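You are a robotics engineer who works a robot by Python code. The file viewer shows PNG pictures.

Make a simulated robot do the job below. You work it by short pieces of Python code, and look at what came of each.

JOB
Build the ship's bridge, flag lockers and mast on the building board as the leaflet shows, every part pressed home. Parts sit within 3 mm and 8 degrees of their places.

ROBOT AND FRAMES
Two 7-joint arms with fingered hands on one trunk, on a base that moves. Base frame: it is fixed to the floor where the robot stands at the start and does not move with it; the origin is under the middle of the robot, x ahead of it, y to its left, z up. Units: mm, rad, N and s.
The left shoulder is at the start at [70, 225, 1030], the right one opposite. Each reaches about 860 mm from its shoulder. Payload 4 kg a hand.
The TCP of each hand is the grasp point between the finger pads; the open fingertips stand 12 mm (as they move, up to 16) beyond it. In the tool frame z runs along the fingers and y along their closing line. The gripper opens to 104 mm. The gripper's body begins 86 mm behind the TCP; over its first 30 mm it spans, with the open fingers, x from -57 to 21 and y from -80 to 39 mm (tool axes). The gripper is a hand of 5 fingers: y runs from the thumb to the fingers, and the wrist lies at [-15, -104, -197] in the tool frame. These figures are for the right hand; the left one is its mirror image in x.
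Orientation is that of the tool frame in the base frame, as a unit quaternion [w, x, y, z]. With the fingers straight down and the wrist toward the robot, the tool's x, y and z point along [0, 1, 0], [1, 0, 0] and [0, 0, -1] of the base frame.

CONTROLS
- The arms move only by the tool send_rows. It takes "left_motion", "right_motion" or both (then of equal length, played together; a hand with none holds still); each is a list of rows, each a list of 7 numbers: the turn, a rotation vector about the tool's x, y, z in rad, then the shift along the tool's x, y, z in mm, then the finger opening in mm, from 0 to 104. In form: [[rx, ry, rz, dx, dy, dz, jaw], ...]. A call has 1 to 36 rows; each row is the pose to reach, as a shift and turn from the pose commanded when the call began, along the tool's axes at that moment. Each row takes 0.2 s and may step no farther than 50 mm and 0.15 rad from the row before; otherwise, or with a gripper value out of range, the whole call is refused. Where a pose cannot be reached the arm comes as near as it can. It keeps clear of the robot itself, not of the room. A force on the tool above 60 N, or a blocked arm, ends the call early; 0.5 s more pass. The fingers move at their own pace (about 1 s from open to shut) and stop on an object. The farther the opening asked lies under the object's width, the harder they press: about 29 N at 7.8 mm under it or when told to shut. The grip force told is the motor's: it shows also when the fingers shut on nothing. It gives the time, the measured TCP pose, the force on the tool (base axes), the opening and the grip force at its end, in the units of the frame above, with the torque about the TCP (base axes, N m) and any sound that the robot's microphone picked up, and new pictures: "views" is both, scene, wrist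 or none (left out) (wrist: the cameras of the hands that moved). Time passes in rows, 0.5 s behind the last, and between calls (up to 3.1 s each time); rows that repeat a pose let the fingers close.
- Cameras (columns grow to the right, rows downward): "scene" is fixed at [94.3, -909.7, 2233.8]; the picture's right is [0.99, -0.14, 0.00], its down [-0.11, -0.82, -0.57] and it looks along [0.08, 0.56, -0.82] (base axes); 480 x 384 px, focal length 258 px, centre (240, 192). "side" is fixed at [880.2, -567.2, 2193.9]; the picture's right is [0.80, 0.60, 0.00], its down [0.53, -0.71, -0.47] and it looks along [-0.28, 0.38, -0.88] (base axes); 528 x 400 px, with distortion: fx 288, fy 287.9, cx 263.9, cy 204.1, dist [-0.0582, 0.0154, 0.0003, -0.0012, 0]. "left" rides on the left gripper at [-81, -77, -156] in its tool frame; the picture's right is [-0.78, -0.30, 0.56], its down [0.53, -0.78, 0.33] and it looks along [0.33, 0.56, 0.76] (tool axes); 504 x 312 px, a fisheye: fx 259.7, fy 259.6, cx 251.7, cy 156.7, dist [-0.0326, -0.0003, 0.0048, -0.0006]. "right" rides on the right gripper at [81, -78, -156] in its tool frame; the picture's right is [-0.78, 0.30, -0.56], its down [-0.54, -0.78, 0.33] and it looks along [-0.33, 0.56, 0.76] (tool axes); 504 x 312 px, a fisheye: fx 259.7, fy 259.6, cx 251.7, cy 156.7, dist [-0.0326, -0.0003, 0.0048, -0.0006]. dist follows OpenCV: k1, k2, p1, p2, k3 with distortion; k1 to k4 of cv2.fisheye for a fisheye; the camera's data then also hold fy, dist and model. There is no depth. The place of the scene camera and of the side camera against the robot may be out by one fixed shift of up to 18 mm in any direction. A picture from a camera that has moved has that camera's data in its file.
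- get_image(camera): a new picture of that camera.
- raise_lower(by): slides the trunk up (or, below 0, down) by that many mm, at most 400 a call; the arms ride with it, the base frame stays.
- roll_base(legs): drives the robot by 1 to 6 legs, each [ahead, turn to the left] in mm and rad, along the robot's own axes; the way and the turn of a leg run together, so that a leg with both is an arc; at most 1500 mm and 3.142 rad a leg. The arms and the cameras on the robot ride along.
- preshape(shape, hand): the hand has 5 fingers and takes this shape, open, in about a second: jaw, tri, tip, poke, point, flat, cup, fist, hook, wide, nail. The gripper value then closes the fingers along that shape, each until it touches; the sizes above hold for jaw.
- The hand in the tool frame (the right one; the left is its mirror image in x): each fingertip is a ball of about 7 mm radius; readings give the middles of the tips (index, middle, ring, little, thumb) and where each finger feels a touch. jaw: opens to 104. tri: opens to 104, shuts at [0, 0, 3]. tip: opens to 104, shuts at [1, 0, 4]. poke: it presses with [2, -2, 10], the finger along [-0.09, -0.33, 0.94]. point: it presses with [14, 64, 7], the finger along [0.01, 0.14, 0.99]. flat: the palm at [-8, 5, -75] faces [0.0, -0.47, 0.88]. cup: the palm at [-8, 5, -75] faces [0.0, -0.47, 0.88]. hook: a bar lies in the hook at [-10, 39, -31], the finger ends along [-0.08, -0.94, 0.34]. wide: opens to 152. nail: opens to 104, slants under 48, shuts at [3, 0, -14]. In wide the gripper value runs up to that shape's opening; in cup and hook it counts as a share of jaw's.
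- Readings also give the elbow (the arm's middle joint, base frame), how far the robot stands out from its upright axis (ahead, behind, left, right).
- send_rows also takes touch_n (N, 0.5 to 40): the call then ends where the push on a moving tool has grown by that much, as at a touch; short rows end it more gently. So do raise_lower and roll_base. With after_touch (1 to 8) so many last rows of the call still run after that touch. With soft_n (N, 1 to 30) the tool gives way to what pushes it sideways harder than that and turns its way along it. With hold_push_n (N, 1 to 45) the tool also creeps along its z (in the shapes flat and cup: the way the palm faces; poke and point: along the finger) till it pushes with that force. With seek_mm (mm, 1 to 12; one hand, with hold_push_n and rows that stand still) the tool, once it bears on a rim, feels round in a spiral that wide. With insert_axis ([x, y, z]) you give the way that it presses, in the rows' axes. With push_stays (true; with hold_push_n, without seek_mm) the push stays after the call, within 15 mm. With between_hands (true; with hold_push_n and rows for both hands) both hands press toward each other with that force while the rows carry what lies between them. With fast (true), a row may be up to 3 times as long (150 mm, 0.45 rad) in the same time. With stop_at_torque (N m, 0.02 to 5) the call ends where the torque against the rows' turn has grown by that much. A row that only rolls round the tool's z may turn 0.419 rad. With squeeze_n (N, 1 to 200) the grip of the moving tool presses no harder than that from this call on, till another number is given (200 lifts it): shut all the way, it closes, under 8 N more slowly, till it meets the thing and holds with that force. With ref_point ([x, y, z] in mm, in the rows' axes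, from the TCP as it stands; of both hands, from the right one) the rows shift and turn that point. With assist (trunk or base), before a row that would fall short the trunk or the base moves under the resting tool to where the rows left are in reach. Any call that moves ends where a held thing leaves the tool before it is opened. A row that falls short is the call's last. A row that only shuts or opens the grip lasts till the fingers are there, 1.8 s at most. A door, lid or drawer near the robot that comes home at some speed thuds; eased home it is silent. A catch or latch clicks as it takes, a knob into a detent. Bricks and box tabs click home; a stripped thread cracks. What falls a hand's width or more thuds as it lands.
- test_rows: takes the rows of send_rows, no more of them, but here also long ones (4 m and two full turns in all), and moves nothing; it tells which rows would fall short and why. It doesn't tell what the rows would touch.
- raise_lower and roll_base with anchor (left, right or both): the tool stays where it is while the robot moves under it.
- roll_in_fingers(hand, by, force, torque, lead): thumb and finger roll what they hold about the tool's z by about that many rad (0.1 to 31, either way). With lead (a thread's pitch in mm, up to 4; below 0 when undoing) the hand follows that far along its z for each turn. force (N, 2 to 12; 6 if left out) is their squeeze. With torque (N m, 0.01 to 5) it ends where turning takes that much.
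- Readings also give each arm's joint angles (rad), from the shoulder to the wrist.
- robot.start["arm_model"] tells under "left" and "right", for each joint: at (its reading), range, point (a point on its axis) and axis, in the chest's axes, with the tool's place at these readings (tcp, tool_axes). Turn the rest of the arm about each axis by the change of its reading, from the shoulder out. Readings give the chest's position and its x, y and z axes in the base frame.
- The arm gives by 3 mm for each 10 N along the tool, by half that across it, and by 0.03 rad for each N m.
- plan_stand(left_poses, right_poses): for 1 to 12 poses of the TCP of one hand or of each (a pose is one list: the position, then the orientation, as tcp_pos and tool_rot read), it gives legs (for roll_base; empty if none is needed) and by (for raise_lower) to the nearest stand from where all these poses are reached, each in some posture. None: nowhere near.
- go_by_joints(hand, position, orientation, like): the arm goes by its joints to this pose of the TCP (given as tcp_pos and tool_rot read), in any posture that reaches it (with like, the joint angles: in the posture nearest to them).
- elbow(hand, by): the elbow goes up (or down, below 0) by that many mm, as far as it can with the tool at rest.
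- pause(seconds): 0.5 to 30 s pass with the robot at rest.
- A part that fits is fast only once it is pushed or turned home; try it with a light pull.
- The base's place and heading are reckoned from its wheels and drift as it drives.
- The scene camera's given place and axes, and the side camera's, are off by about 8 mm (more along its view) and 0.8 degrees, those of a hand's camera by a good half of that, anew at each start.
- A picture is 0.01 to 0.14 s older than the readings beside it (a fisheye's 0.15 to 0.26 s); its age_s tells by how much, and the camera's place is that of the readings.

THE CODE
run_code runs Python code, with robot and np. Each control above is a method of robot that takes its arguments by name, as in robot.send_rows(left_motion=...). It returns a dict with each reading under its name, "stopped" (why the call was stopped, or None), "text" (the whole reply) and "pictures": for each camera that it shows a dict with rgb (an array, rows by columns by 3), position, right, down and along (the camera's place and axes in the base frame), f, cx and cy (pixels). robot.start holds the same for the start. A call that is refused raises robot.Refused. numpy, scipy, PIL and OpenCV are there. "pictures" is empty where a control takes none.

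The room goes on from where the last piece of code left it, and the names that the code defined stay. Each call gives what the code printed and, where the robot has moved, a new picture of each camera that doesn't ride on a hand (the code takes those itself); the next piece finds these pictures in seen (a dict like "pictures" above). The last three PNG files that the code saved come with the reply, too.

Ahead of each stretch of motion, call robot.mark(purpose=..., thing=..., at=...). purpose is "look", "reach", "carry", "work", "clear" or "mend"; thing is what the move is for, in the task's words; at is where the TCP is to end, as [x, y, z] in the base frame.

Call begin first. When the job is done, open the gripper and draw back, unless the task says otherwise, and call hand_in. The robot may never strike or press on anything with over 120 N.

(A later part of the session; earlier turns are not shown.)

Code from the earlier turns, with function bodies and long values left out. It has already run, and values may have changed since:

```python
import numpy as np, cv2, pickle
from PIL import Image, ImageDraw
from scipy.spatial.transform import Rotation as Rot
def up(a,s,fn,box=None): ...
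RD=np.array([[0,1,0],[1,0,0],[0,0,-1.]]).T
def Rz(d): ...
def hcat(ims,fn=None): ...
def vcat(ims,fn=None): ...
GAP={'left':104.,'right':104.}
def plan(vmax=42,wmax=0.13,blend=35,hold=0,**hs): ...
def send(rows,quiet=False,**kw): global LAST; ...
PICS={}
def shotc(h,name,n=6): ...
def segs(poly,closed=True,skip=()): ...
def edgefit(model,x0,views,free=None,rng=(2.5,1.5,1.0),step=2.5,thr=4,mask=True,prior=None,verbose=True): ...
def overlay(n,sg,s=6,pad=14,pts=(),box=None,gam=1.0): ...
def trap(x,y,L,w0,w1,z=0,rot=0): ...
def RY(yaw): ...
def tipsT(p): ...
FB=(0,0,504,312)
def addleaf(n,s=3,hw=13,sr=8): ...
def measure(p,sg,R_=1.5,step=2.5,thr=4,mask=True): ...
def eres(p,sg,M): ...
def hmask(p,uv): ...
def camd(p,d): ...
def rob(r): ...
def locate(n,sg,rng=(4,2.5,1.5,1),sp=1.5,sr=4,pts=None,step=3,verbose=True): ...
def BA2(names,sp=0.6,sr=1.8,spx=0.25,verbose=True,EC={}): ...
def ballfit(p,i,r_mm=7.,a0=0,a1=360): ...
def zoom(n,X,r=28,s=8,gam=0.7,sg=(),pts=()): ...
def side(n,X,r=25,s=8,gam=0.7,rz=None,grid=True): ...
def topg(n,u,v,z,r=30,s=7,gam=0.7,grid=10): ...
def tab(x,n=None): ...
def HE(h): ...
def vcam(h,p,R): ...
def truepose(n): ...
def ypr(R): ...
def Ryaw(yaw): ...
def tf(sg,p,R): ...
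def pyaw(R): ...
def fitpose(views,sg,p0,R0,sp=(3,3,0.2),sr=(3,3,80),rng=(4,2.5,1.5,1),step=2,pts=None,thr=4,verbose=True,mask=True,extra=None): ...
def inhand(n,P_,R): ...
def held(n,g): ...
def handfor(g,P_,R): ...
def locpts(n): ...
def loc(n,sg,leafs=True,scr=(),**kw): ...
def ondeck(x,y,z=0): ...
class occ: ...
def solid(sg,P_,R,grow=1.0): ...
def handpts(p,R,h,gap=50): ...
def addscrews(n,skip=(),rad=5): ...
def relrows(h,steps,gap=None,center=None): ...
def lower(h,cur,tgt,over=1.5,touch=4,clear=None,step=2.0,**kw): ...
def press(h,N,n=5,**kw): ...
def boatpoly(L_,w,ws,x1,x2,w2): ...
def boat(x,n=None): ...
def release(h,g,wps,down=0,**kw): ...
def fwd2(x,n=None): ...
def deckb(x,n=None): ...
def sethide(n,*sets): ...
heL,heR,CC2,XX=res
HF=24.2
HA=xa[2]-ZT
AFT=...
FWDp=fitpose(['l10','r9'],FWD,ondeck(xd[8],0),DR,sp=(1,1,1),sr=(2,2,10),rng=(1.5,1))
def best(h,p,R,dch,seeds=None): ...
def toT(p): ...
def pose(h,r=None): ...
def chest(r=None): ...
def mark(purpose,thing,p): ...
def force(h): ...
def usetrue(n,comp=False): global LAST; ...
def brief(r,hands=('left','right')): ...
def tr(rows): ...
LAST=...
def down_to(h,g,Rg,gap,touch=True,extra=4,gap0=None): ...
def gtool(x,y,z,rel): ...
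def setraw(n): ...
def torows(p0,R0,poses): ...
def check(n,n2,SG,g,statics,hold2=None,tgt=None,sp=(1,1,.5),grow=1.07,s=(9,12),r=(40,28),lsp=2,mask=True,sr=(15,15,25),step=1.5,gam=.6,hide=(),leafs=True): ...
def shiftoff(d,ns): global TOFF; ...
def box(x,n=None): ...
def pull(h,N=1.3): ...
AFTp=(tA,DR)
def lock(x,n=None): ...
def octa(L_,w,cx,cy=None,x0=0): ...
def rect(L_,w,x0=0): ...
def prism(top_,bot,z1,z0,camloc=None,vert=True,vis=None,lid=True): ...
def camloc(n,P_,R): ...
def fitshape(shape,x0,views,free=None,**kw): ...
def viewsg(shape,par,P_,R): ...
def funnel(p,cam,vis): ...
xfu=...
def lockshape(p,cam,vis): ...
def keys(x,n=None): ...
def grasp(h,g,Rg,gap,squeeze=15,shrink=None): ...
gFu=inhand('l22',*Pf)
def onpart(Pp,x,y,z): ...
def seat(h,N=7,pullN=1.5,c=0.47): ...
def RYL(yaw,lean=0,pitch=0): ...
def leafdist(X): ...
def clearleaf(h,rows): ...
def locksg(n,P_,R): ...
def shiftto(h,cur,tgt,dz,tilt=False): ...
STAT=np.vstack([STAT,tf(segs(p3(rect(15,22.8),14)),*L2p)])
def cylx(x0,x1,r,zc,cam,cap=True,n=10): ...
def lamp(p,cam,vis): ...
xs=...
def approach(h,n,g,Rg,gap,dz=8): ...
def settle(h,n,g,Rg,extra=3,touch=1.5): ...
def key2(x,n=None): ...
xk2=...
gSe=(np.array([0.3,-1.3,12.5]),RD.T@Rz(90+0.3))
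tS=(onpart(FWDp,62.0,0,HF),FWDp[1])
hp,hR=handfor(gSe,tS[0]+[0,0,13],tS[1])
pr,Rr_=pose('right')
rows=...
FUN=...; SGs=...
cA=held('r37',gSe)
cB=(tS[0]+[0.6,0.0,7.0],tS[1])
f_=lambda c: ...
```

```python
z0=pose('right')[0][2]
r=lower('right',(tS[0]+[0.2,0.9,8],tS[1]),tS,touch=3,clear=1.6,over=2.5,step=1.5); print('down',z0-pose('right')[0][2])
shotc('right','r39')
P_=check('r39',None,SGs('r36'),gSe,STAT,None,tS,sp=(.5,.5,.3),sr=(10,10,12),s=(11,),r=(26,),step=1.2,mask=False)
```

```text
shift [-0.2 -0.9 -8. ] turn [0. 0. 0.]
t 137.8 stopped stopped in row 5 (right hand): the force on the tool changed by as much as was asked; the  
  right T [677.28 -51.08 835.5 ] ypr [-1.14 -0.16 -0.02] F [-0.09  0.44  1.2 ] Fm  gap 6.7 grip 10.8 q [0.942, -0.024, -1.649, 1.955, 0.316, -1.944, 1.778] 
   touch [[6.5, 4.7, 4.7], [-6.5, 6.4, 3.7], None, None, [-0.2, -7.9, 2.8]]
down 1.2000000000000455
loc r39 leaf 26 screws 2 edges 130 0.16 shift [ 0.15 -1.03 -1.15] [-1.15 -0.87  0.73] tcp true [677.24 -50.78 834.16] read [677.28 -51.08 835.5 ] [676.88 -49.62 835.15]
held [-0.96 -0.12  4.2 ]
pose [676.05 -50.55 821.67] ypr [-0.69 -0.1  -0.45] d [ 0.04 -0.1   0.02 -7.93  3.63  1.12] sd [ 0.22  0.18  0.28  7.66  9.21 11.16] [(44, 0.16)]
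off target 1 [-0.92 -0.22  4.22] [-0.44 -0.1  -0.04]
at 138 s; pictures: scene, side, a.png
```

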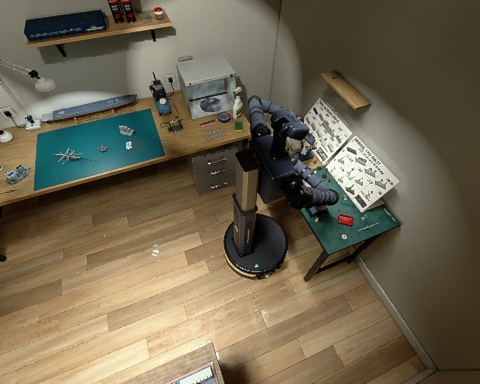

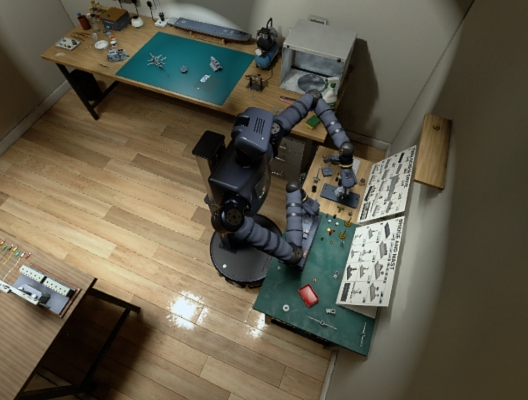

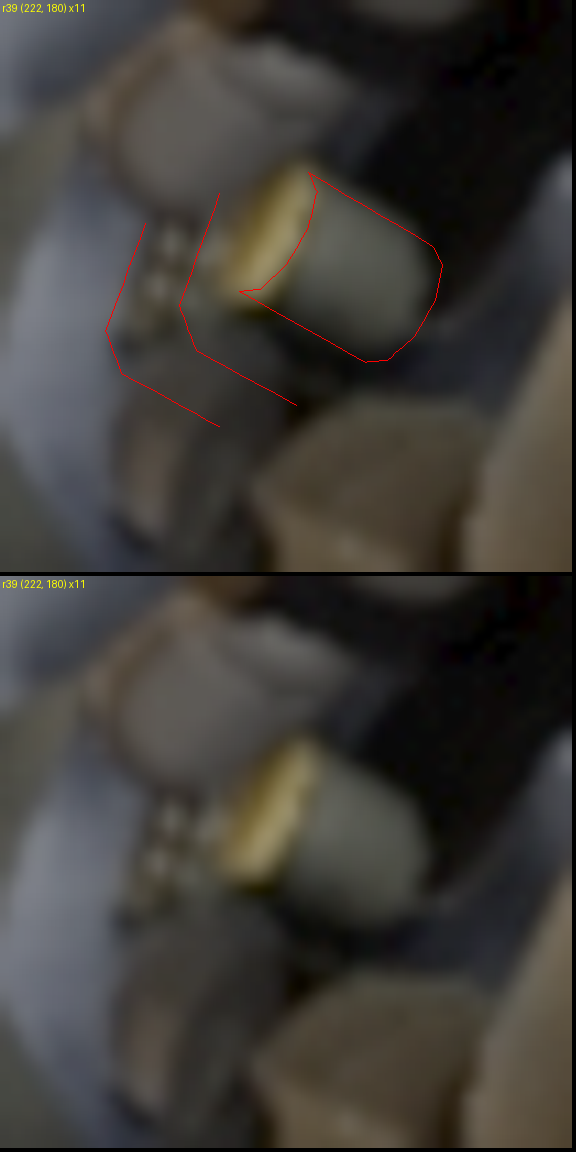

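```python
z0=pose('right')[0][2]
st=[([0.7,0.15,0.6],None),([1.3,0.25,0.3],None)]+[([1.15,0.25,-z],None) for z in (0.8,2,3.2,4.4,5.6,6.8)]
r=send(relrows('right',st),touch_n=4); print('down',z0-pose('right')[0][2])
shotc('right','r40')
P_=check('r40',None,SGs('r36'),gSe,STAT,None,tS,sp=(.5,.5,.3),sr=(10,10,12),s=(11,),r=(26,),step=1.2,mask=False)
```

```text
t 140.1 stopped stopped in row 8 (right hand): the force on the tool changed by as much as was asked; the  HEARD snap
  right T [678.33 -50.64 830.5 ] ypr [-1.14 -0.16 -0.02] F [1.68 0.06 2.  ] Fm  gap 5.7 grip 11.2 q [0.937, -0.021, -1.656, 1.946, 0.307, -1.932, 1.777] 
   touch [[6.4, 5.9, 4.6], [-6.0, 6.8, 4.0], None, None, [0.5, -6.7, 3.3]]
down 5.0
loc r40 leaf 26 screws 2 edges 118 0.14 shift [-0.14 -0.22 -0.64] [-0.67 -2.25  0.61] tcp true [678.19 -50.69 829.66] read [678.33 -50.64 830.5 ] [677.92 -50.41 830.06]
held [ 0.   -0.05 -0.31]
pose [676.94 -50.41 817.15] ypr [-0.69 -0.18 -0.61] d [-0.03 -0.03  0.   -9.78  2.35  0.67] sd [ 0.23  0.18  0.28  7.33  9.21 11.03] [(44, 0.21)]
off target 1 [-0.03 -0.08 -0.31] [-0.6  -0.18 -0.03]
at 140 s; pictures: scene, side, a.png
```

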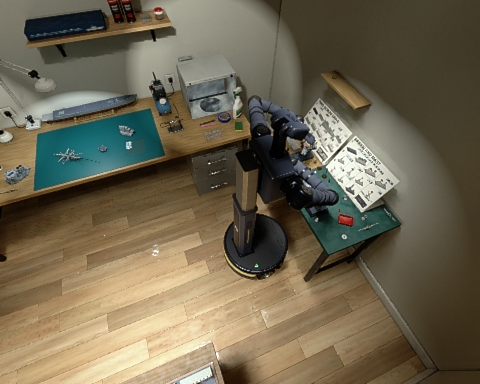

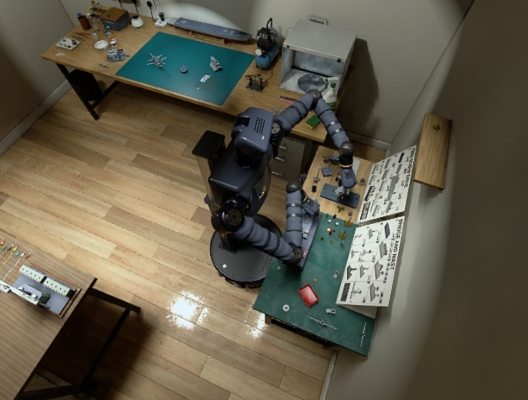

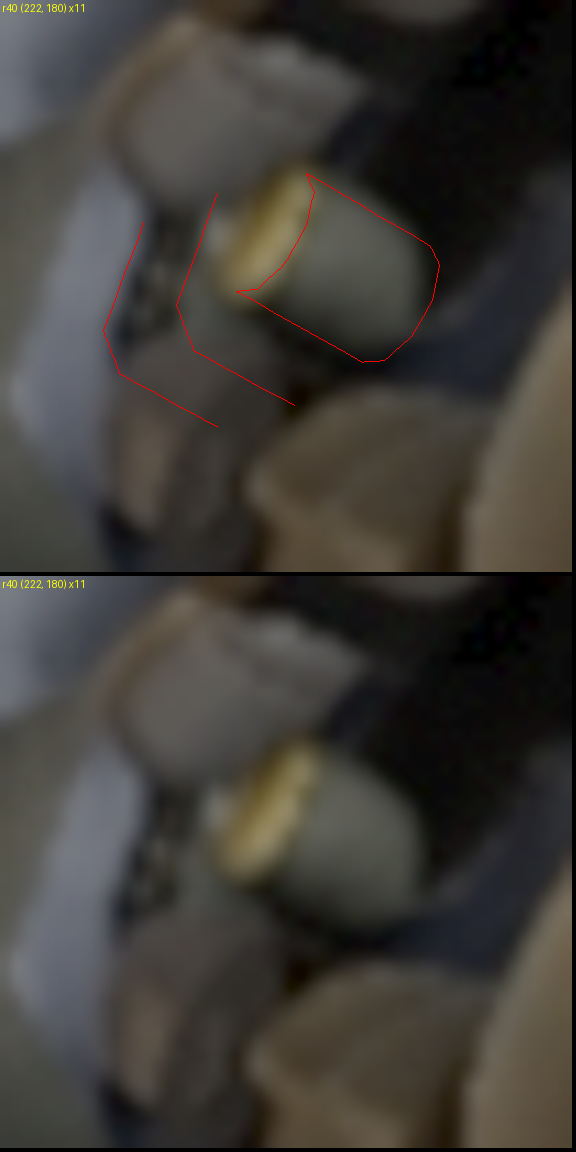

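```python
z0=pose('right')[0]
r=send(relrows('right',[([0.3,0,z],None) for z in (1.2,2,2,2)])); print(pose('right')[0]-z0)
SEp=tS
def akey(x,n=None):
    dx,y1,dL,da,db,dh=x
    return [tuple(s) for s in tf(segs(trap(dx,y1,dL,da,db,HA+dh)),*AFTp)]
xk3=edgefit(akey,[16.1,0,19.5,5.5,11.5,4.3],['r24','r29','r32','r33'],rng=(1.2,1,.8),step=1.2,prior=lambda x:np.array([(x[5]-4.3)*3]))
print(fitpose(['r24','r29','r32'],AFT[:6],*AFTp,sp=(1,1,1),sr=(3,3,10),rng=(1.5,1))[0]-AFTp[0])
tFu=(onpart(AFTp,16.0,0,HA),AFTp[1])
with occ('l25',*handpts(*truepose('r37'),'right',10)): Pq=fitpose('l25',viewsg(funnel,xfu[4:],*held('l25',gFu)),*held('l25',gFu),sp=(1,1,.5),sr=(20,20,20),rng=(2,1.5,1))
gFu=inhand('l25',*Pq); print(gFu[0])
usetrue('l25'); hpL,hRL=handfor(gFu,tFu[0]+[0,0,13],tFu[1]); print(hpL,ypr(hRL))
pl,Rl=pose('left'); pr,Rr_=pose('right'); wR=np.array([765,-490,885.])
GAP['right']=26
rows=plan(vmax=40,wmax=0.14,left=[(pl+[-10,-25,3],RY(-80),0),(hpL+[10,25,45],RY(-172),0),(hpL+[0,0,16],hRL,0),(hpL,hRL,0)],right=[(pr+[0,0,55],Rr_,28),(wR+[-20,90,10],RY(40),40),(wR,RY(50),40)],hold=2,blend=28)
n=len(rows['left_motion'])
# the right hand leads: it is done after two thirds of the rows
rr=plan(vmax=40,wmax=0.14,right=[(pr+[0,0,55],Rr_,28),(wR+[-20,90,10],RY(40),40),(wR,RY(50),40)],blend=28)['right_motion']
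rows['right_motion']=[[0,0,0,0,0,0,26.]]+rr+[rr[-1]]*(n+1-len(rr)); rows['left_motion']=[[0,0,0,0,0,0,0.]]*2+rows['left_motion']
tr(rows)
for i in range(len(rows['left_motion'])): print(pl+Rl@rows['left_motion'][i][3:6],pr+Rr_@rows['right_motion'][i][3:6])
```

```text
t 141.0 stopped  
  right T [678.43 -50.66 831.  ] ypr [-1.14 -0.23 -0.11] F [ 0.12  0.07 -1.7 ] Fm [ 0.09  0.17 -2.02] gap 5.6 grip 11.1 q [0.937, -0.021, -1.655, 1.946, 0.309, -1.934, 1.777] 
   touch [[6.5, 5.6, 3.7], [-5.7, 5.9, 3.4], None, None, [-0.7, -6.5, 3.5]]
[ 0.1  -0.03  0.5 ]
fit [15.61  0.26 20.18  6.43 12.16  5.86] n [40, 9, 39, 14] med [0.11, 0.07, 0.21, 0.19]
pose [ 674.1  -262.09  793.74] ypr [-1.09 -0.03  0.1 ] d [-0.14 -0.1   0.35  1.67 -0.5  -5.53] sd [0.11 0.08 0.16 1.98 2.49 1.62] [(77, 0.11), (57, 0.09), (123, 0.14)]
[-0.14 -0.1   0.35]
pose [787.77  94.59 877.8 ] ypr [126.85  -0.06   0.4 ] d [  0.48  -0.87   0.15 -13.81 -10.2   24.67] sd [0.24 0.19 0.44 5.29 5.1  6.97] [(82, 0.28)]
[-0.86 -2.57 29.51]
true l25 [790.06  92.9  907.3 ] [-54.79   0.24  -0.08]
[ 671.76 -246.57  857.95] [177.59   0.19   0.32]
22 rows; every row is in reach
[790.06  92.9  907.3 ] [678.43 -50.66 831.  ]
[790.06  92.9  907.3 ] [678.43 -50.66 853.  ]
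[788.38  88.7  907.81] [679.3  -55.28 883.43]
[785.58  81.7  908.65] [686.3  -91.99 887.06]
[782.46  73.9  909.58] [ 693.62 -130.37  888.05]
[778.06  61.99 910.14] [ 701.12 -169.73  889.07]
[769.76  37.57 909.53] [ 708.43 -208.11  890.06]
[761.39  12.92 908.91] [ 715.93 -247.47  891.07]
[753.01 -11.73 908.28] [ 723.25 -285.85  892.06]
[744.64 -36.38 907.65] [ 730.75 -325.21  893.07]
[736.27 -61.03 907.03] [ 738.25 -364.57  894.09]
[727.9  -85.68 906.4 ] [ 745.72 -402.92  894.37]
[ 719.53 -110.33  905.77] [ 754.35 -442.07  890.33]
[ 711.16 -134.98  905.15] [ 761.09 -472.39  886.96]
[ 702.79 -159.63  904.52] [ 765. -490.  885.]
[ 694.42 -184.28  903.89] [ 765. -490.  885.]
[ 686.26 -208.3   903.28] [ 765. -490.  885.]
[ 678.23 -230.39  892.71] [ 765. -490.  885.]
[ 672.68 -244.27  873.92] [ 765. -490.  885.]
[ 671.76 -246.57  857.95] [ 765. -490.  885.]
[ 671.76 -246.57  857.95] [ 765. -490.  885.]
[ 671.76 -246.57  857.95] [ 765. -490.  885.]
at 141 s; pictures: scene, side
```

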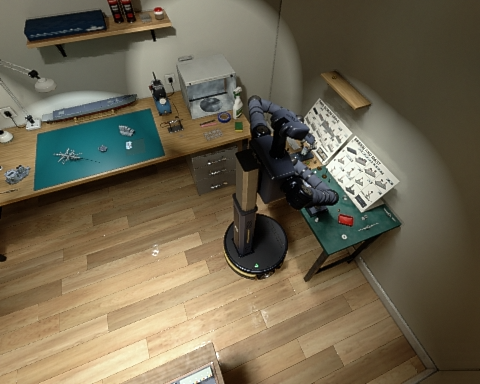

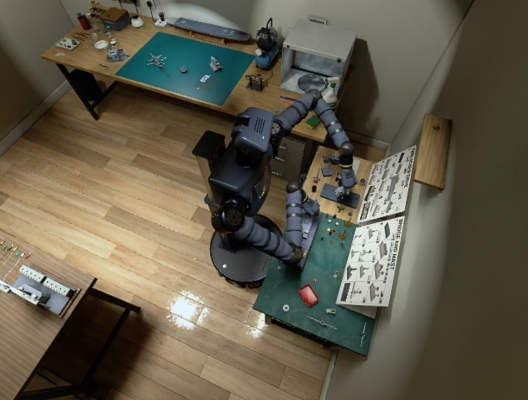

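```python
import glob,os
import inspect
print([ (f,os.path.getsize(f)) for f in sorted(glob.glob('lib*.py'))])
import re
src={}
for f in sorted(glob.glob('lib*.py'),key=lambda s:(len(s),s)):
    t=open(f).read()
    for m in re.finditer(r'^(def|class) (\w+).*?(?=^\S|\Z)',t,flags=re.S|re.M):
        src[m.group(2)]=(f,m.group(0))
print({k:v[0] for k,v in src.items()})
for k in ['plan','release','send','relrows','torows','RY','RYL']:
    print(src[k][1] if k in src else k+' missing')
```

```text
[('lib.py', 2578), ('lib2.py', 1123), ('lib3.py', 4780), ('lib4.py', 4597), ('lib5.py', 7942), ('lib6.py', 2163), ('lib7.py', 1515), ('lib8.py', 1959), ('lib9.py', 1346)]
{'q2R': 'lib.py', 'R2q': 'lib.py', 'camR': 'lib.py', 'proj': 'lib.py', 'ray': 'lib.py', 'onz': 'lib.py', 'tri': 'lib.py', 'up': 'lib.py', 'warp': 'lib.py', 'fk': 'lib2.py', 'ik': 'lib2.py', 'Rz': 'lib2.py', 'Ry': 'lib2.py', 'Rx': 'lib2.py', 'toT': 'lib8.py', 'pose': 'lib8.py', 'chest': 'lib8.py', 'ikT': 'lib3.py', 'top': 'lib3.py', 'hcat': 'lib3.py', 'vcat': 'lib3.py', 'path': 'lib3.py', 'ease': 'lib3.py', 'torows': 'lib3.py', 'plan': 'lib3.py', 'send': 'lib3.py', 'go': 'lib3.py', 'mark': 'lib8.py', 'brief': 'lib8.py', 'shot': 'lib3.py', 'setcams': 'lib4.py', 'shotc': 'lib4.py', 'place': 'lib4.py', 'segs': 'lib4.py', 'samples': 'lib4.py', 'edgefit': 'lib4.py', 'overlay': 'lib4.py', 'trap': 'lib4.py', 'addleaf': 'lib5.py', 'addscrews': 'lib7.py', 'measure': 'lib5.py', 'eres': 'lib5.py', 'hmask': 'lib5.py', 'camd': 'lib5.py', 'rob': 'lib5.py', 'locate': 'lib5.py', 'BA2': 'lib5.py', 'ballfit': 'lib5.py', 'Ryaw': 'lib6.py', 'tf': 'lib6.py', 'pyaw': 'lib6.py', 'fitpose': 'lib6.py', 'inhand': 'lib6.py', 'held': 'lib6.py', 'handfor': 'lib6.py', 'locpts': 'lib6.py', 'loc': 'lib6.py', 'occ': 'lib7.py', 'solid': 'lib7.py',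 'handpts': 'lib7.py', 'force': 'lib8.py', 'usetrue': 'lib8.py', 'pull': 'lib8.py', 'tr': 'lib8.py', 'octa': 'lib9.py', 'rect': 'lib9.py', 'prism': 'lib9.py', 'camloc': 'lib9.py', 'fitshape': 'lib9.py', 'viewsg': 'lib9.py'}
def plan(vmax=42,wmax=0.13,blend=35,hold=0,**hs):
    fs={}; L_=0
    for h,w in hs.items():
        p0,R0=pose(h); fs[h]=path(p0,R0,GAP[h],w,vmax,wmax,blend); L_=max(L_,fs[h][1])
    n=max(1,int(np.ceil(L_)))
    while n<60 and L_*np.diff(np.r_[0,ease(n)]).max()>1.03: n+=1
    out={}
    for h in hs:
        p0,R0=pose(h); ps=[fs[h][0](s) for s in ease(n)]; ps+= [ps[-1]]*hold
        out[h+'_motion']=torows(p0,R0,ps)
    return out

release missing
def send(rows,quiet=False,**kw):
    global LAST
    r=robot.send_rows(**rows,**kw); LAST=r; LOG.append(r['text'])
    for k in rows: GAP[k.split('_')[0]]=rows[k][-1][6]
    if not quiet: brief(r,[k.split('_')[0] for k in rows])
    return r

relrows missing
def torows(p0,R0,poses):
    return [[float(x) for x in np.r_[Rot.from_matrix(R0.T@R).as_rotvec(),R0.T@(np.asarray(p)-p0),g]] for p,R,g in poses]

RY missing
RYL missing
at 141 s; pictures: none, as the robot has not moved
```

```python
print(xfu,tFu,hpL,gFu,GAP)
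brief(LAST); tr(rows)
```

```text
[757.91  55.83 759.5  184.84  37.95  42.27  28.43   6.22  -2.08  49.84  35.93   7.08  13.49   6.84   4.2 ] (array([ 674.45, -245.99,  815.44]), array([[ 0.01, -1.  ,  0.  ],
       [ 1.  ,  0.01,  0.  ],
       [ 0.  ,  0.  ,  1.  ]])) [ 671.76 -246.57  857.95] (array([-0.86, -2.57, 29.51]), array([[-1.  ,  0.03,  0.01],
       [ 0.03,  1.  , -0.  ],
       [-0.01, -0.  , -1.  ]])) {'left': 0.0, 'right': 26}
t 141.0 stopped  
  left T [790.06  92.9  907.3 ] ypr [-54.79   0.24  -0.08] F [ 0.01 -0.73  0.4 ] Fm [-0.23 -0.01 -0.46] gap 24.3 grip 18.0 q [1.463, 1.312, -1.71, 2.053, 1.602, -0.742, -0.281] 
   touch [[-9.5, 13.1, 4.2], [8.6, 12.5, 4.4], None, None, [-0.5, -17.2, 3.8]]
  right T [678.43 -50.66 831.  ] ypr [-1.14 -0.23 -0.11] F [ 0.12  0.07 -1.7 ] Fm [ 0.09  0.17 -2.02] gap 5.6 grip 11.1 q [0.937, -0.021, -1.655, 1.946, 0.309, -1.934, 1.777] 
   touch [[6.5, 5.6, 3.7], [-5.7, 5.9, 3.4], None, None, [-0.7, -6.5, 3.5]]
22 rows; every row is in reach
at 141 s; pictures: scene, side
```

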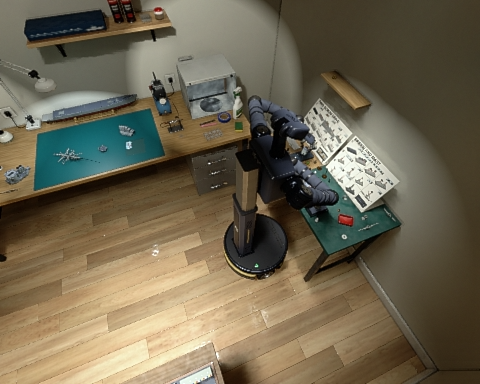

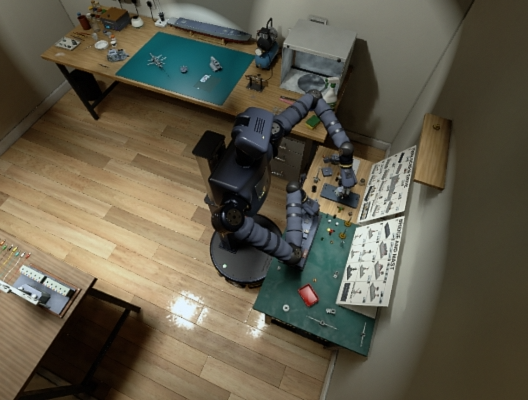

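```python
def showrows(rows):
    out=[]
    for k in rows:
        h=k.split('_')[0]; p0,R0=pose(h)
        out.append([np.r_[p0+R0@np.array(w[3:6]),ypr(R0@Rot.from_rotvec(w[:3]).as_matrix()),w[6]] for w in rows[k]])
    for t in zip(*out): print('   '.join(' '.join('%6.0f'%x for x in a) for a in t))
print(list(rows)); showrows(rows)
```

```text
['left_motion', 'right_motion']
   790     93    907    -55      0     -0      0      678    -51    831     -1     -0     -0     26
   790     93    907    -55      0     -0      0      678    -51    853     -1     -0     -0     27
   788     89    908    -59      0     -0      0      679    -55    883     -1     -0     -0     28
   786     82    909    -66      0     -0      0      686    -92    887      4     -0     -0     29
   782     74    910    -74      0     -0      0      694   -130    888      8     -0     -0     31
   778     62    910    -82      0     -0      0      701   -170    889     13     -0     -0     32
   770     38    910    -90      0      0      0      708   -208    890     17     -0     -0     33
   761     13    909    -97      0      0      0      716   -247    891     22     -0     -0     35
   753    -12    908   -105      0      0      0      723   -286    892     27     -0     -0     36
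   745    -36    908   -113      0      0      0      731   -325    893     31     -0     -0     37
   736    -61    907   -121      0      0      0      738   -365    894     36     -0     -0     39
   728    -86    906   -129      0      0      0      746   -403    894     40     -0     -0     40
   720   -110    906   -137      0      0      0      754   -442    890     45      0      0     40
   711   -135    905   -144      0      0      0      761   -472    887     48      0      0     40
   703   -160    905   -152      0      0      0      765   -490    885     50      0      0     40
   694   -184    904   -160      0      0      0      765   -490    885     50      0      0     40
   686   -208    903   -168      0      0      0      765   -490    885     50      0      0     40
   678   -230    893   -176      0      0      0      765   -490    885     50      0      0     40
   673   -244    874    179      0      0      0      765   -490    885     50      0      0     40
   672   -247    858    178      0      0      0      765   -490    885     50      0      0     40
   672   -247    858    178      0      0      0      765   -490    885     50      0      0     40
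   672   -247    858    178      0      0      0      765   -490    885     50      0      0     40
at 141 s; pictures: none, as the robot has not moved
```

```python
mark('carry','funnel',hpL); r=send(rows)
shotc('left','l26'); shotc('right','r41')
hcat([up(PICS[n]['rgb'],1.6,'x.png') or Image.open('x.png').copy() for n in('l26','r41')],'b.png')
SGf=viewsg(funnel,xfu[4:],*tFu)
```

```text
t 146.7 stopped  
  left T [ 672.76 -248.5   860.1 ] ypr [177.46   0.23   0.11] F [-0.3  -1.47 -0.1 ] Fm [ 0.16 -0.16 -0.56] gap 24.3 grip 17.7 q [1.337, -0.033, -1.693, 1.395, 1.993, -1.536, -1.78] 
   touch [[-8.7, 13.7, 3.4], [8.9, 13.1, 4.0], None, None, [-0.2, -17.8, 2.6]]
  right T [ 763.92 -492.33  884.8 ] ypr [49.95 -0.01  0.47] F [-0.03 -0.51 -0.4 ] Fm [-0.02  0.35 -0.07] gap 38.7 grip 0.0 q [1.497, 1.496, -1.838, 1.993, 1.773, -0.679, -0.567] 
   touch None
at 147 s; pictures: scene, side, x.png, b.png
```

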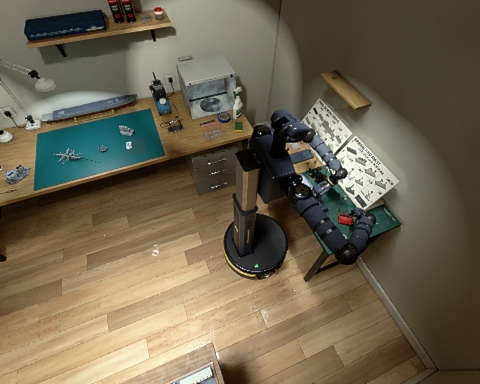

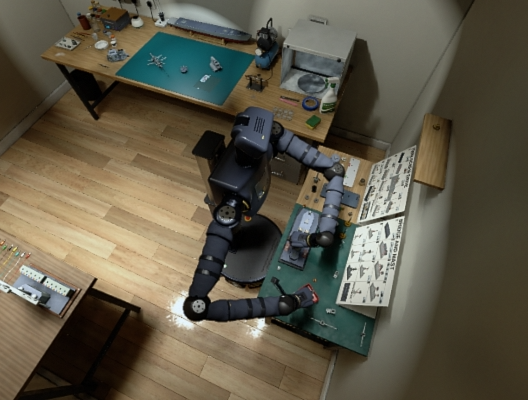

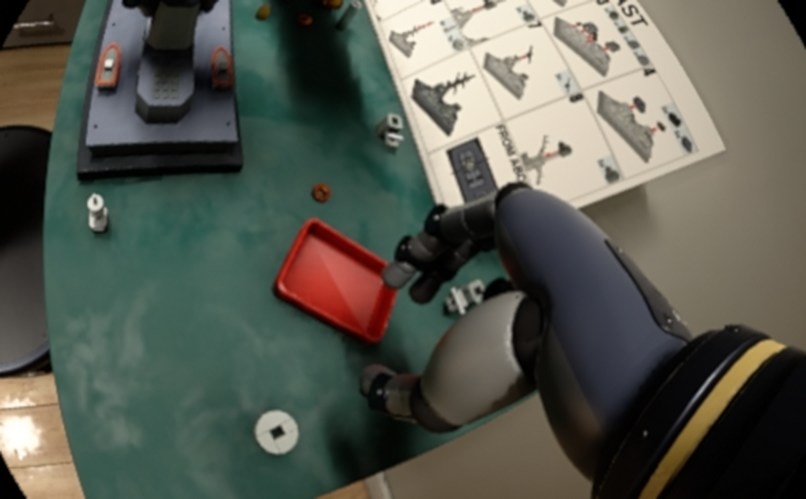

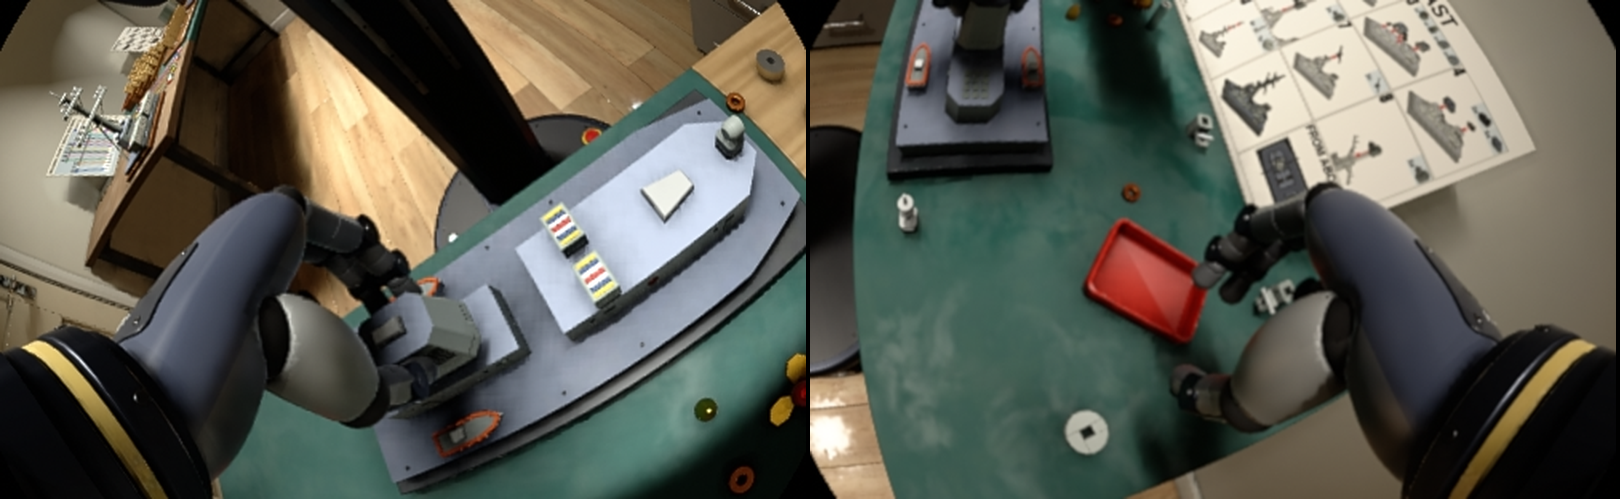

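```python
def full(shape,par): return np.array(shape(par,None,None)[0])
def check2(n,n2,shape,par,g,statics,tgt,sp=(1,1,.5),grow=1.07,s=(7,12),r=(48,28),lsp=2,mask=True,sr=(15,15,25),step=1.5,gam=.6,hide=(),leafs=True,hold2=None):
    h=PICS[n]['hand']; A=full(shape,par); So=solid(A,*held(n,g),grow)
    with occ(n,So,*hide): loc(n,statics,leafs,sp=lsp,rng=(5,3,2,1) if lsp>2 else (4,2.5,1.5,1))
    H_=held(n,g); print('held',H_[0]-tgt[0],np.degrees(Rot.from_matrix(H_[1]@tgt[1].T).as_rotvec())); SG=viewsg(shape,par,*H_)
    P_=fitpose(n,SG,*H_,sp=sp,sr=sr,rng=(2.5,1.5,1),step=step,mask=mask); print('off target 1',P_[0]-tgt[0],np.degrees(Rot.from_matrix(P_[1]@tgt[1].T).as_rotvec()))
    if n2:
        So=solid(A,*P_,grow); hp_=handpts(*truepose(n),h,PICS[n]['gap'])
        with occ(n2,So,*hp_,*([hold2] if hold2 is not None else []),*hide): loc(n2,statics,leafs,sp=lsp,rng=(5,3,2,1) if lsp>2 else (4,2.5,1.5,1))
        with occ(n2,*hp_[:2]): P_=fitpose([n,n2],SG,*P_,sp=(1.5,1.5,1.5),sr=sr,rng=(2,1.5,1),step=step,mask=mask)
        print('off target 2',P_[0]-tgt[0],np.degrees(Rot.from_matrix(P_[1]@tgt[1].T).as_rotvec()))
    c=P_[0]+P_[1]@A.reshape(-1,3).mean(0)
    vcat([hcat([zoom(m,c,rr,k,gam,sg=tf(SG(m),*P_) if o else ()) for m,k,rr in zip([n,n2],s,r) if m]) for o in(1,0)],'a.png')
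    return P_
print(np.asarray(STAT).shape)
cur=check2('l26','r41',funnel,xfu[4:],gFu,STAT,tFu,r=(48,34),s=(7,10))
overlay('l26',STAT,3).save('b.png')
```

```text
(56, 2, 3)
loc l26 leaf 0 screws 7 edges 486 0.1 shift [-2.34  1.17 -0.93] [-3.12  0.76  8.11] tcp true [ 671.62 -248.08  860.12] read [ 672.76 -248.5   860.1 ] [ 673.42 -248.07  860.75]
held [-0.19 -1.49 15.17] [0.   0.11 0.32]
pose [ 674.58 -247.33  830.71] ypr [-1.1  -0.36  0.17] d [  0.32   0.16   0.1    2.76  -8.17 -11.48] sd [0.21 0.17 0.43 4.02 4.37 5.59] [(112, 0.21)]
off target 1 [ 0.12 -1.34 15.27] [ 0.16 -0.36 -0.33]
loc r41 leaf 20 screws 4 edges 140 0.21 shift [-0.91  0.12  0.95] [-0.76  2.62  1.49] tcp true [ 763.7  -491.15  885.31] read [ 763.92 -492.33  884.8 ] [ 765.05 -491.31  884.67]
pose [ 674.39 -247.56  830.13] ypr [-1.19 -0.53  0.08] d [-0.19 -0.24 -0.58 -1.67 -3.07 -1.57] sd [0.11 0.13 0.13 3.53 3.67 3.77] [(111, 0.19), (48, 0.22)]
off target 2 [-0.06 -1.57 14.69] [ 0.07 -0.54 -0.42]
at 147 s; pictures: a.png, b.png
```

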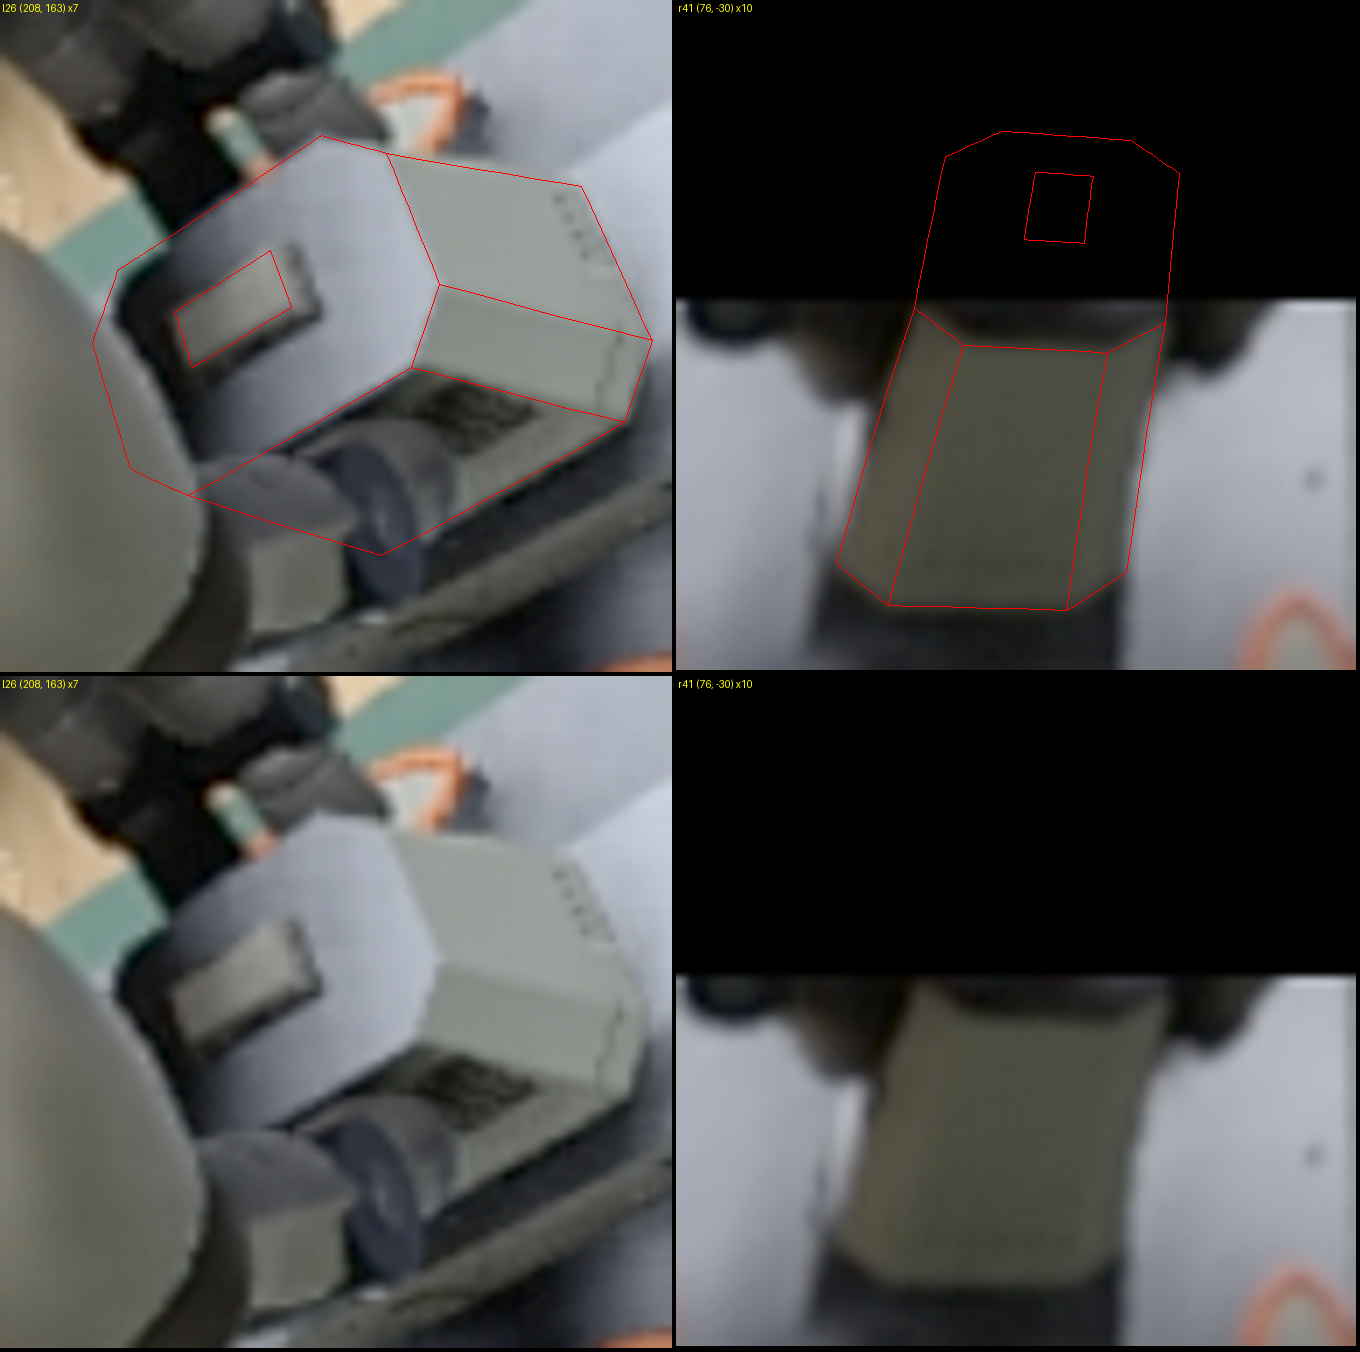

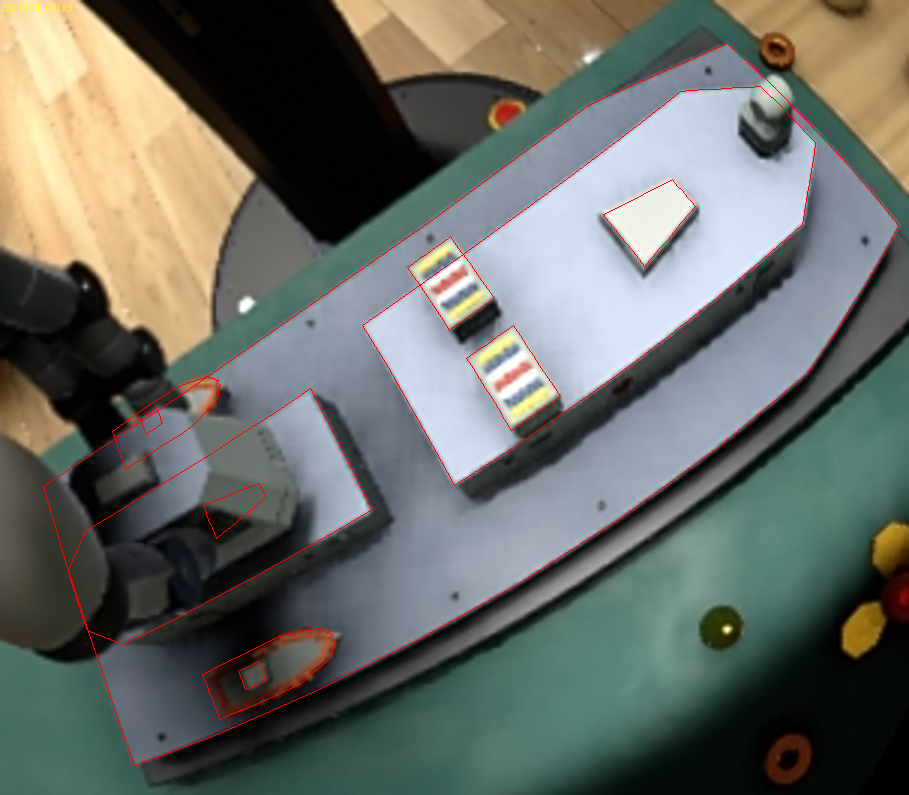

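```python
gFu=inhand('l26',*cur)
shiftto('left',cur,tFu,7.5)
shotc('left','l27'); shotc('right','r42')
cur=check2('l27','r42',funnel,xfu[4:],gFu,STAT,tFu,r=(48,34),s=(5,7))
```

```text
shift [ 0.06  1.57 -7.19] turn [0.   0.   0.42]
t 147.5 stopped  
  left T [ 672.86 -245.83  852.8 ] ypr [177.87   0.3    0.2 ] F [0.74 0.42 0.1 ] Fm  gap 24.3 grip 18.2 q [1.323, -0.024, -1.7, 1.396, 1.981, -1.524, -1.782] 
   touch [[-9.3, 14.3, 3.8], [8.4, 12.8, 3.9], None, None, [-0.3, -16.9, 3.3]]
loc l27 leaf 0 screws 7 edges 495 0.1 shift [-0.75  0.79  1.25] [-2.08  1.54  1.47] tcp true [ 672.18 -246.02  854.15] read [ 672.86 -245.83  852.8 ] [ 673.05 -246.33  852.61]
held [0.5  0.51 8.71] [ 0.1  -0.54 -0.41]
pose [ 675.01 -245.25  824.17] ypr [-1.   -0.42  0.57] d [0.05 0.23 0.01 8.03 1.91 3.25] sd [0.21 0.17 0.42 4.08 4.31 5.73] [(122, 0.29)]
off target 1 [0.55 0.74 8.73] [ 0.56 -0.43 -0.23]
loc r42 leaf 20 screws 4 edges 133 0.2 shift [-0.92  0.42  0.79] [-0.88  2.7   1.11] tcp true [ 763.65 -491.    885.14] read [ 763.89 -492.43  884.7 ] [ 765.03 -491.39  884.67]
pose [ 675.   -245.24  824.62] ypr [-1.13 -0.17  0.29] d [-0.    0.01  0.45 -4.82  4.33 -2.35] sd [0.11 0.13 0.13 3.59 3.61 3.57] [(118, 0.3), (53, 0.22)]
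off target 2 [0.55 0.75 9.18] [ 0.28 -0.18 -0.36]
at 148 s; pictures: scene, side, a.png
```

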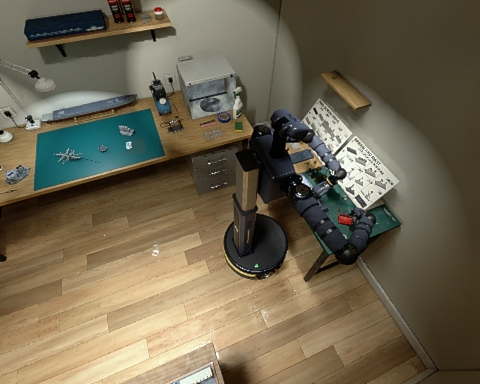

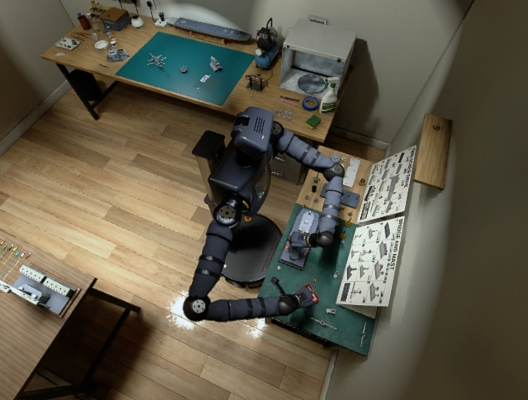

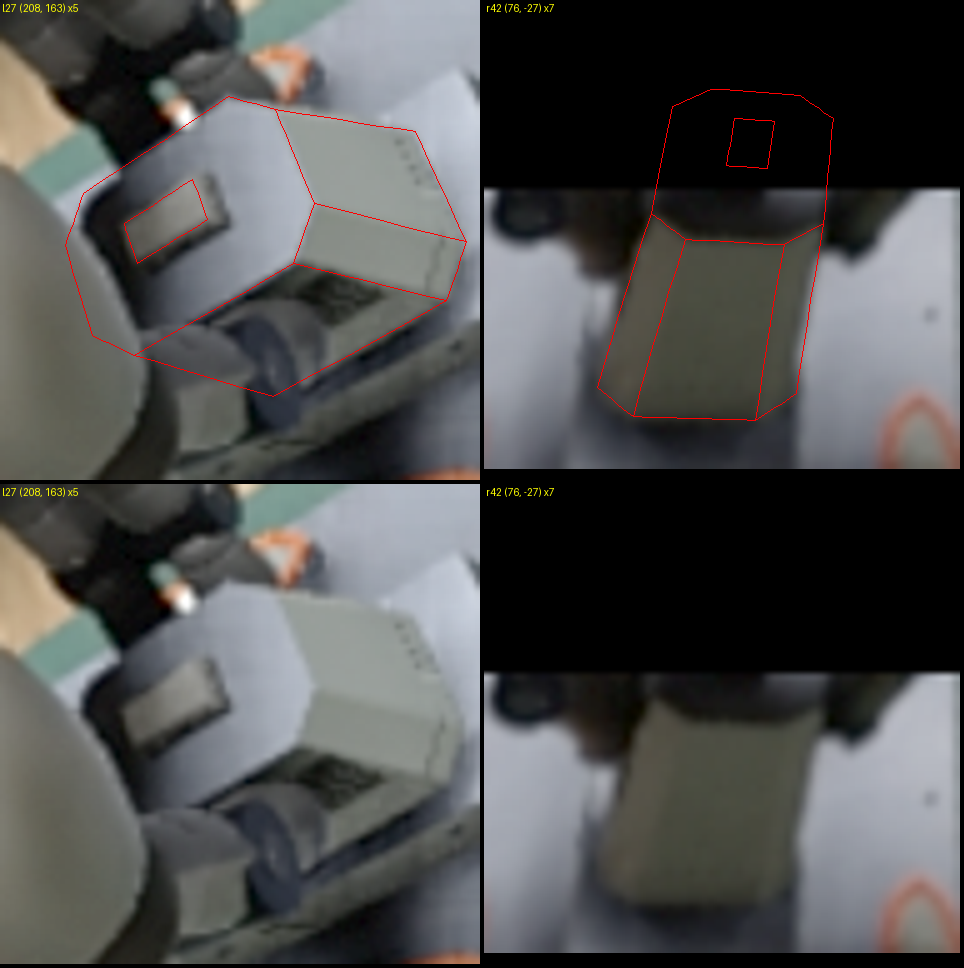

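```python
mark('work','funnel',handfor(gFu,*tFu)[0])
r=lower('left',cur,tFu,touch=4,over=2)
shotc('left','l28'); shotc('right','r43')
cur=check2('l28','r43',funnel,xfu[4:],gFu,STAT,tFu,r=(48,34),s=(5,7))
```

```text
shift [-0.55 -0.75 -9.18] turn [-0.28  0.18  0.36]
t 149.2 stopped stopped in row 6 (left hand): the force on the tool changed by as much as was asked; the c HEARD snap
  left T [ 673.63 -247.18  846.6 ] ypr [178.45   0.01   0.57] F [ 2.39 -1.89 -0.6 ] Fm  gap 24.3 grip 18.0 q [1.309, -0.021, -1.7, 1.391, 1.972, -1.515, -1.787] 
   touch [[-8.8, 13.1, 3.8], [8.9, 13.3, 3.9], None, None, [0.2, -18.2, 3.0]]
loc l28 leaf 0 screws 7 edges 501 0.12 shift [-0.94  0.73 -0.17] [-0.77  2.28 -0.43] tcp true [ 671.84 -246.44  845.91] read [ 673.63 -247.18  846.6 ] [ 673.17 -247.06  845.83]
held [ 0.04 -0.11  0.46] [-0.32 -0.33  0.05]
pose [ 674.56 -245.91  816.  ] ypr [-0.97  0.21  0.15] d [ 0.06  0.2   0.1   8.25  9.48 -4.31] sd [0.22 0.17 0.42 3.92 4.54 6.29] [(113, 0.24)]
off target 1 [0.11 0.08 0.56] [ 0.15  0.21 -0.2 ]
loc r43 leaf 20 screws 2 edges 136 0.2 shift [-0.96  0.12  0.55] [-0.62  2.49  0.85] tcp true [ 763.99 -491.16  884.66] read [ 764.21 -492.41  884.5 ] [ 765.37 -491.28  884.39]
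pose [ 674.79 -245.79  816.44] ypr [-0.63  0.23  0.08] d [ 0.22  0.11  0.44 -1.12  0.26  5.97] sd [0.11 0.13 0.15 3.41 3.73 3.61] [(113, 0.21), (45, 0.17)]
off target 2 [0.33 0.2  1.  ] [0.08 0.23 0.14]
at 149 s; pictures: scene, side, a.png
```

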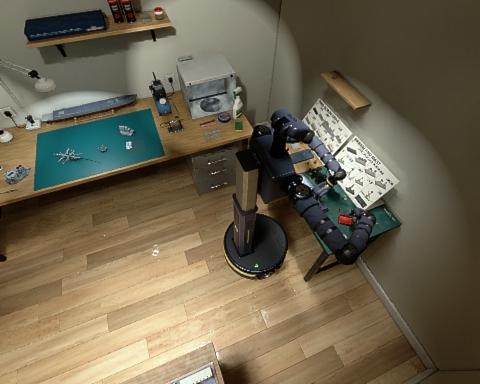

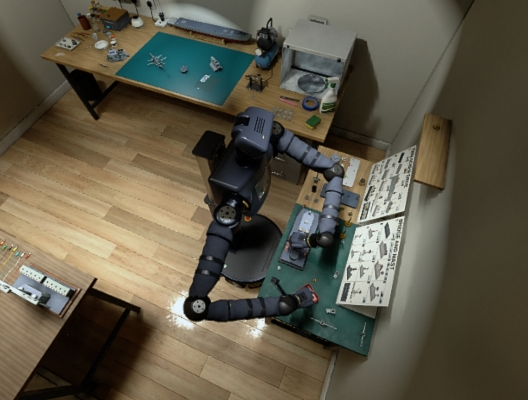

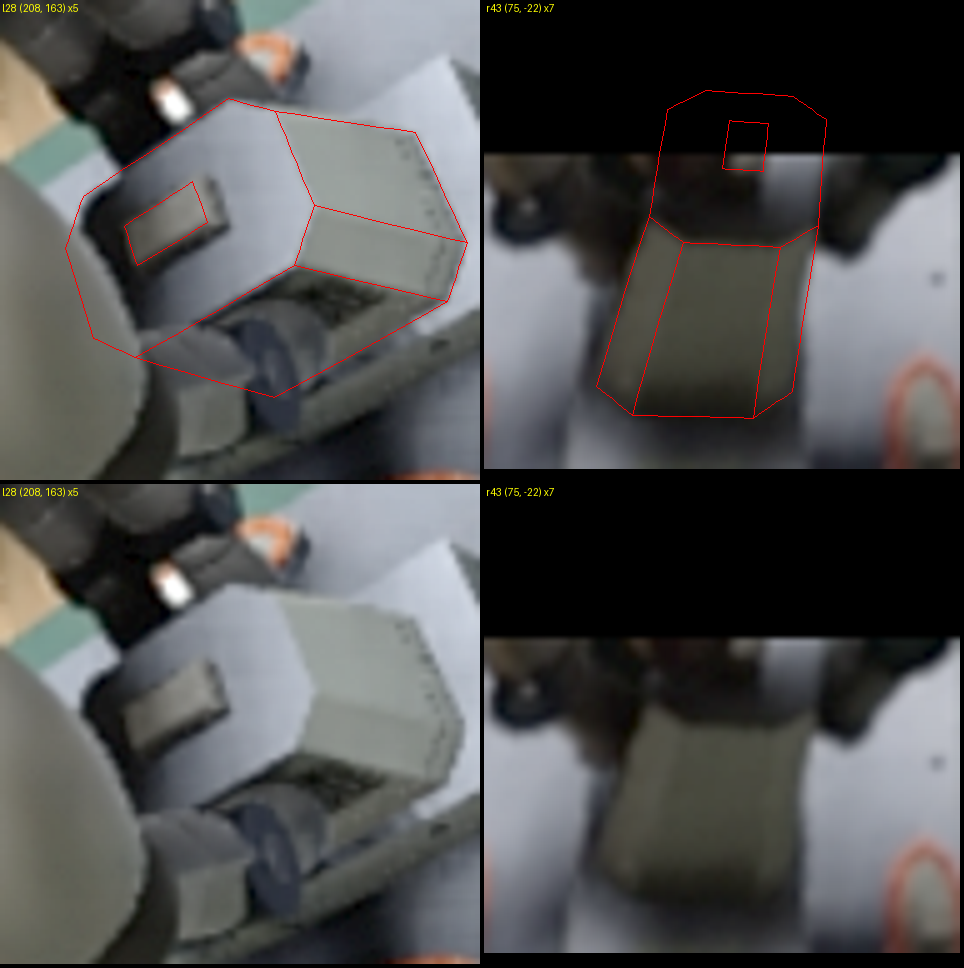

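```python
r=press('left',9,n=4)
shotc('left','l29'); shotc('right','r44')
cur=check2('l29','r44',funnel,xfu[4:],gFu,STAT,tFu,r=(48,34),s=(4,6))
```

```text
t 150.2 stopped  
  left T [ 673.09 -247.66  845.3 ] ypr [178.45   0.15   0.75] F [3.53 0.8  9.5 ] Fm [3.13 0.34 7.33] gap 24.2 grip 18.3 q [1.306, -0.021, -1.698, 1.389, 1.967, -1.515, -1.791] 
   touch [[-9.3, 13.2, 4.1], [9.1, 13.0, 4.0], None, None, [-0.3, -17.8, 3.6]]
moved [-0.54 -0.47 -1.3 ]
loc l29 leaf 0 screws 7 edges 503 0.12 shift [-0.59  0.75  1.11] [-2.5   1.29 -1.14] tcp true [ 671.56 -246.46  845.18] read [ 673.09 -247.66  845.3 ] [ 672.43 -246.9   843.75]
held [-0.2  -0.21 -0.26] [-0.46 -0.41  0.05]
pose [ 674.33 -245.98  815.29] ypr [-1.11 -0.13  0.23] d [ 0.07  0.22  0.11 11.92  4.85 -6.84] sd [0.22 0.17 0.42 4.01 4.48 6.43] [(105, 0.16)]
off target 1 [-0.13  0.01 -0.15] [ 0.23 -0.13 -0.34]
loc r44 leaf 20 screws 2 edges 131 0.22 shift [-1.3  0.3  0.8] [-0.48  1.83  0.52] tcp true [ 763.3  -490.82  885.15] read [ 763.75 -492.18  884.6 ] [ 764.9  -491.09  884.56]
pose [ 674.68 -245.61  816.5 ] ypr [-1.04  0.16  0.12] d [ 0.35  0.37  1.22 -1.81  5.08  1.2 ] sd [0.12 0.13 0.16 3.52 3.62 4.23] [(109, 0.18), (36, 0.26)]
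off target 2 [0.22 0.38 1.06] [ 0.12  0.16 -0.27]
at 150 s; pictures: scene, side, a.png
```

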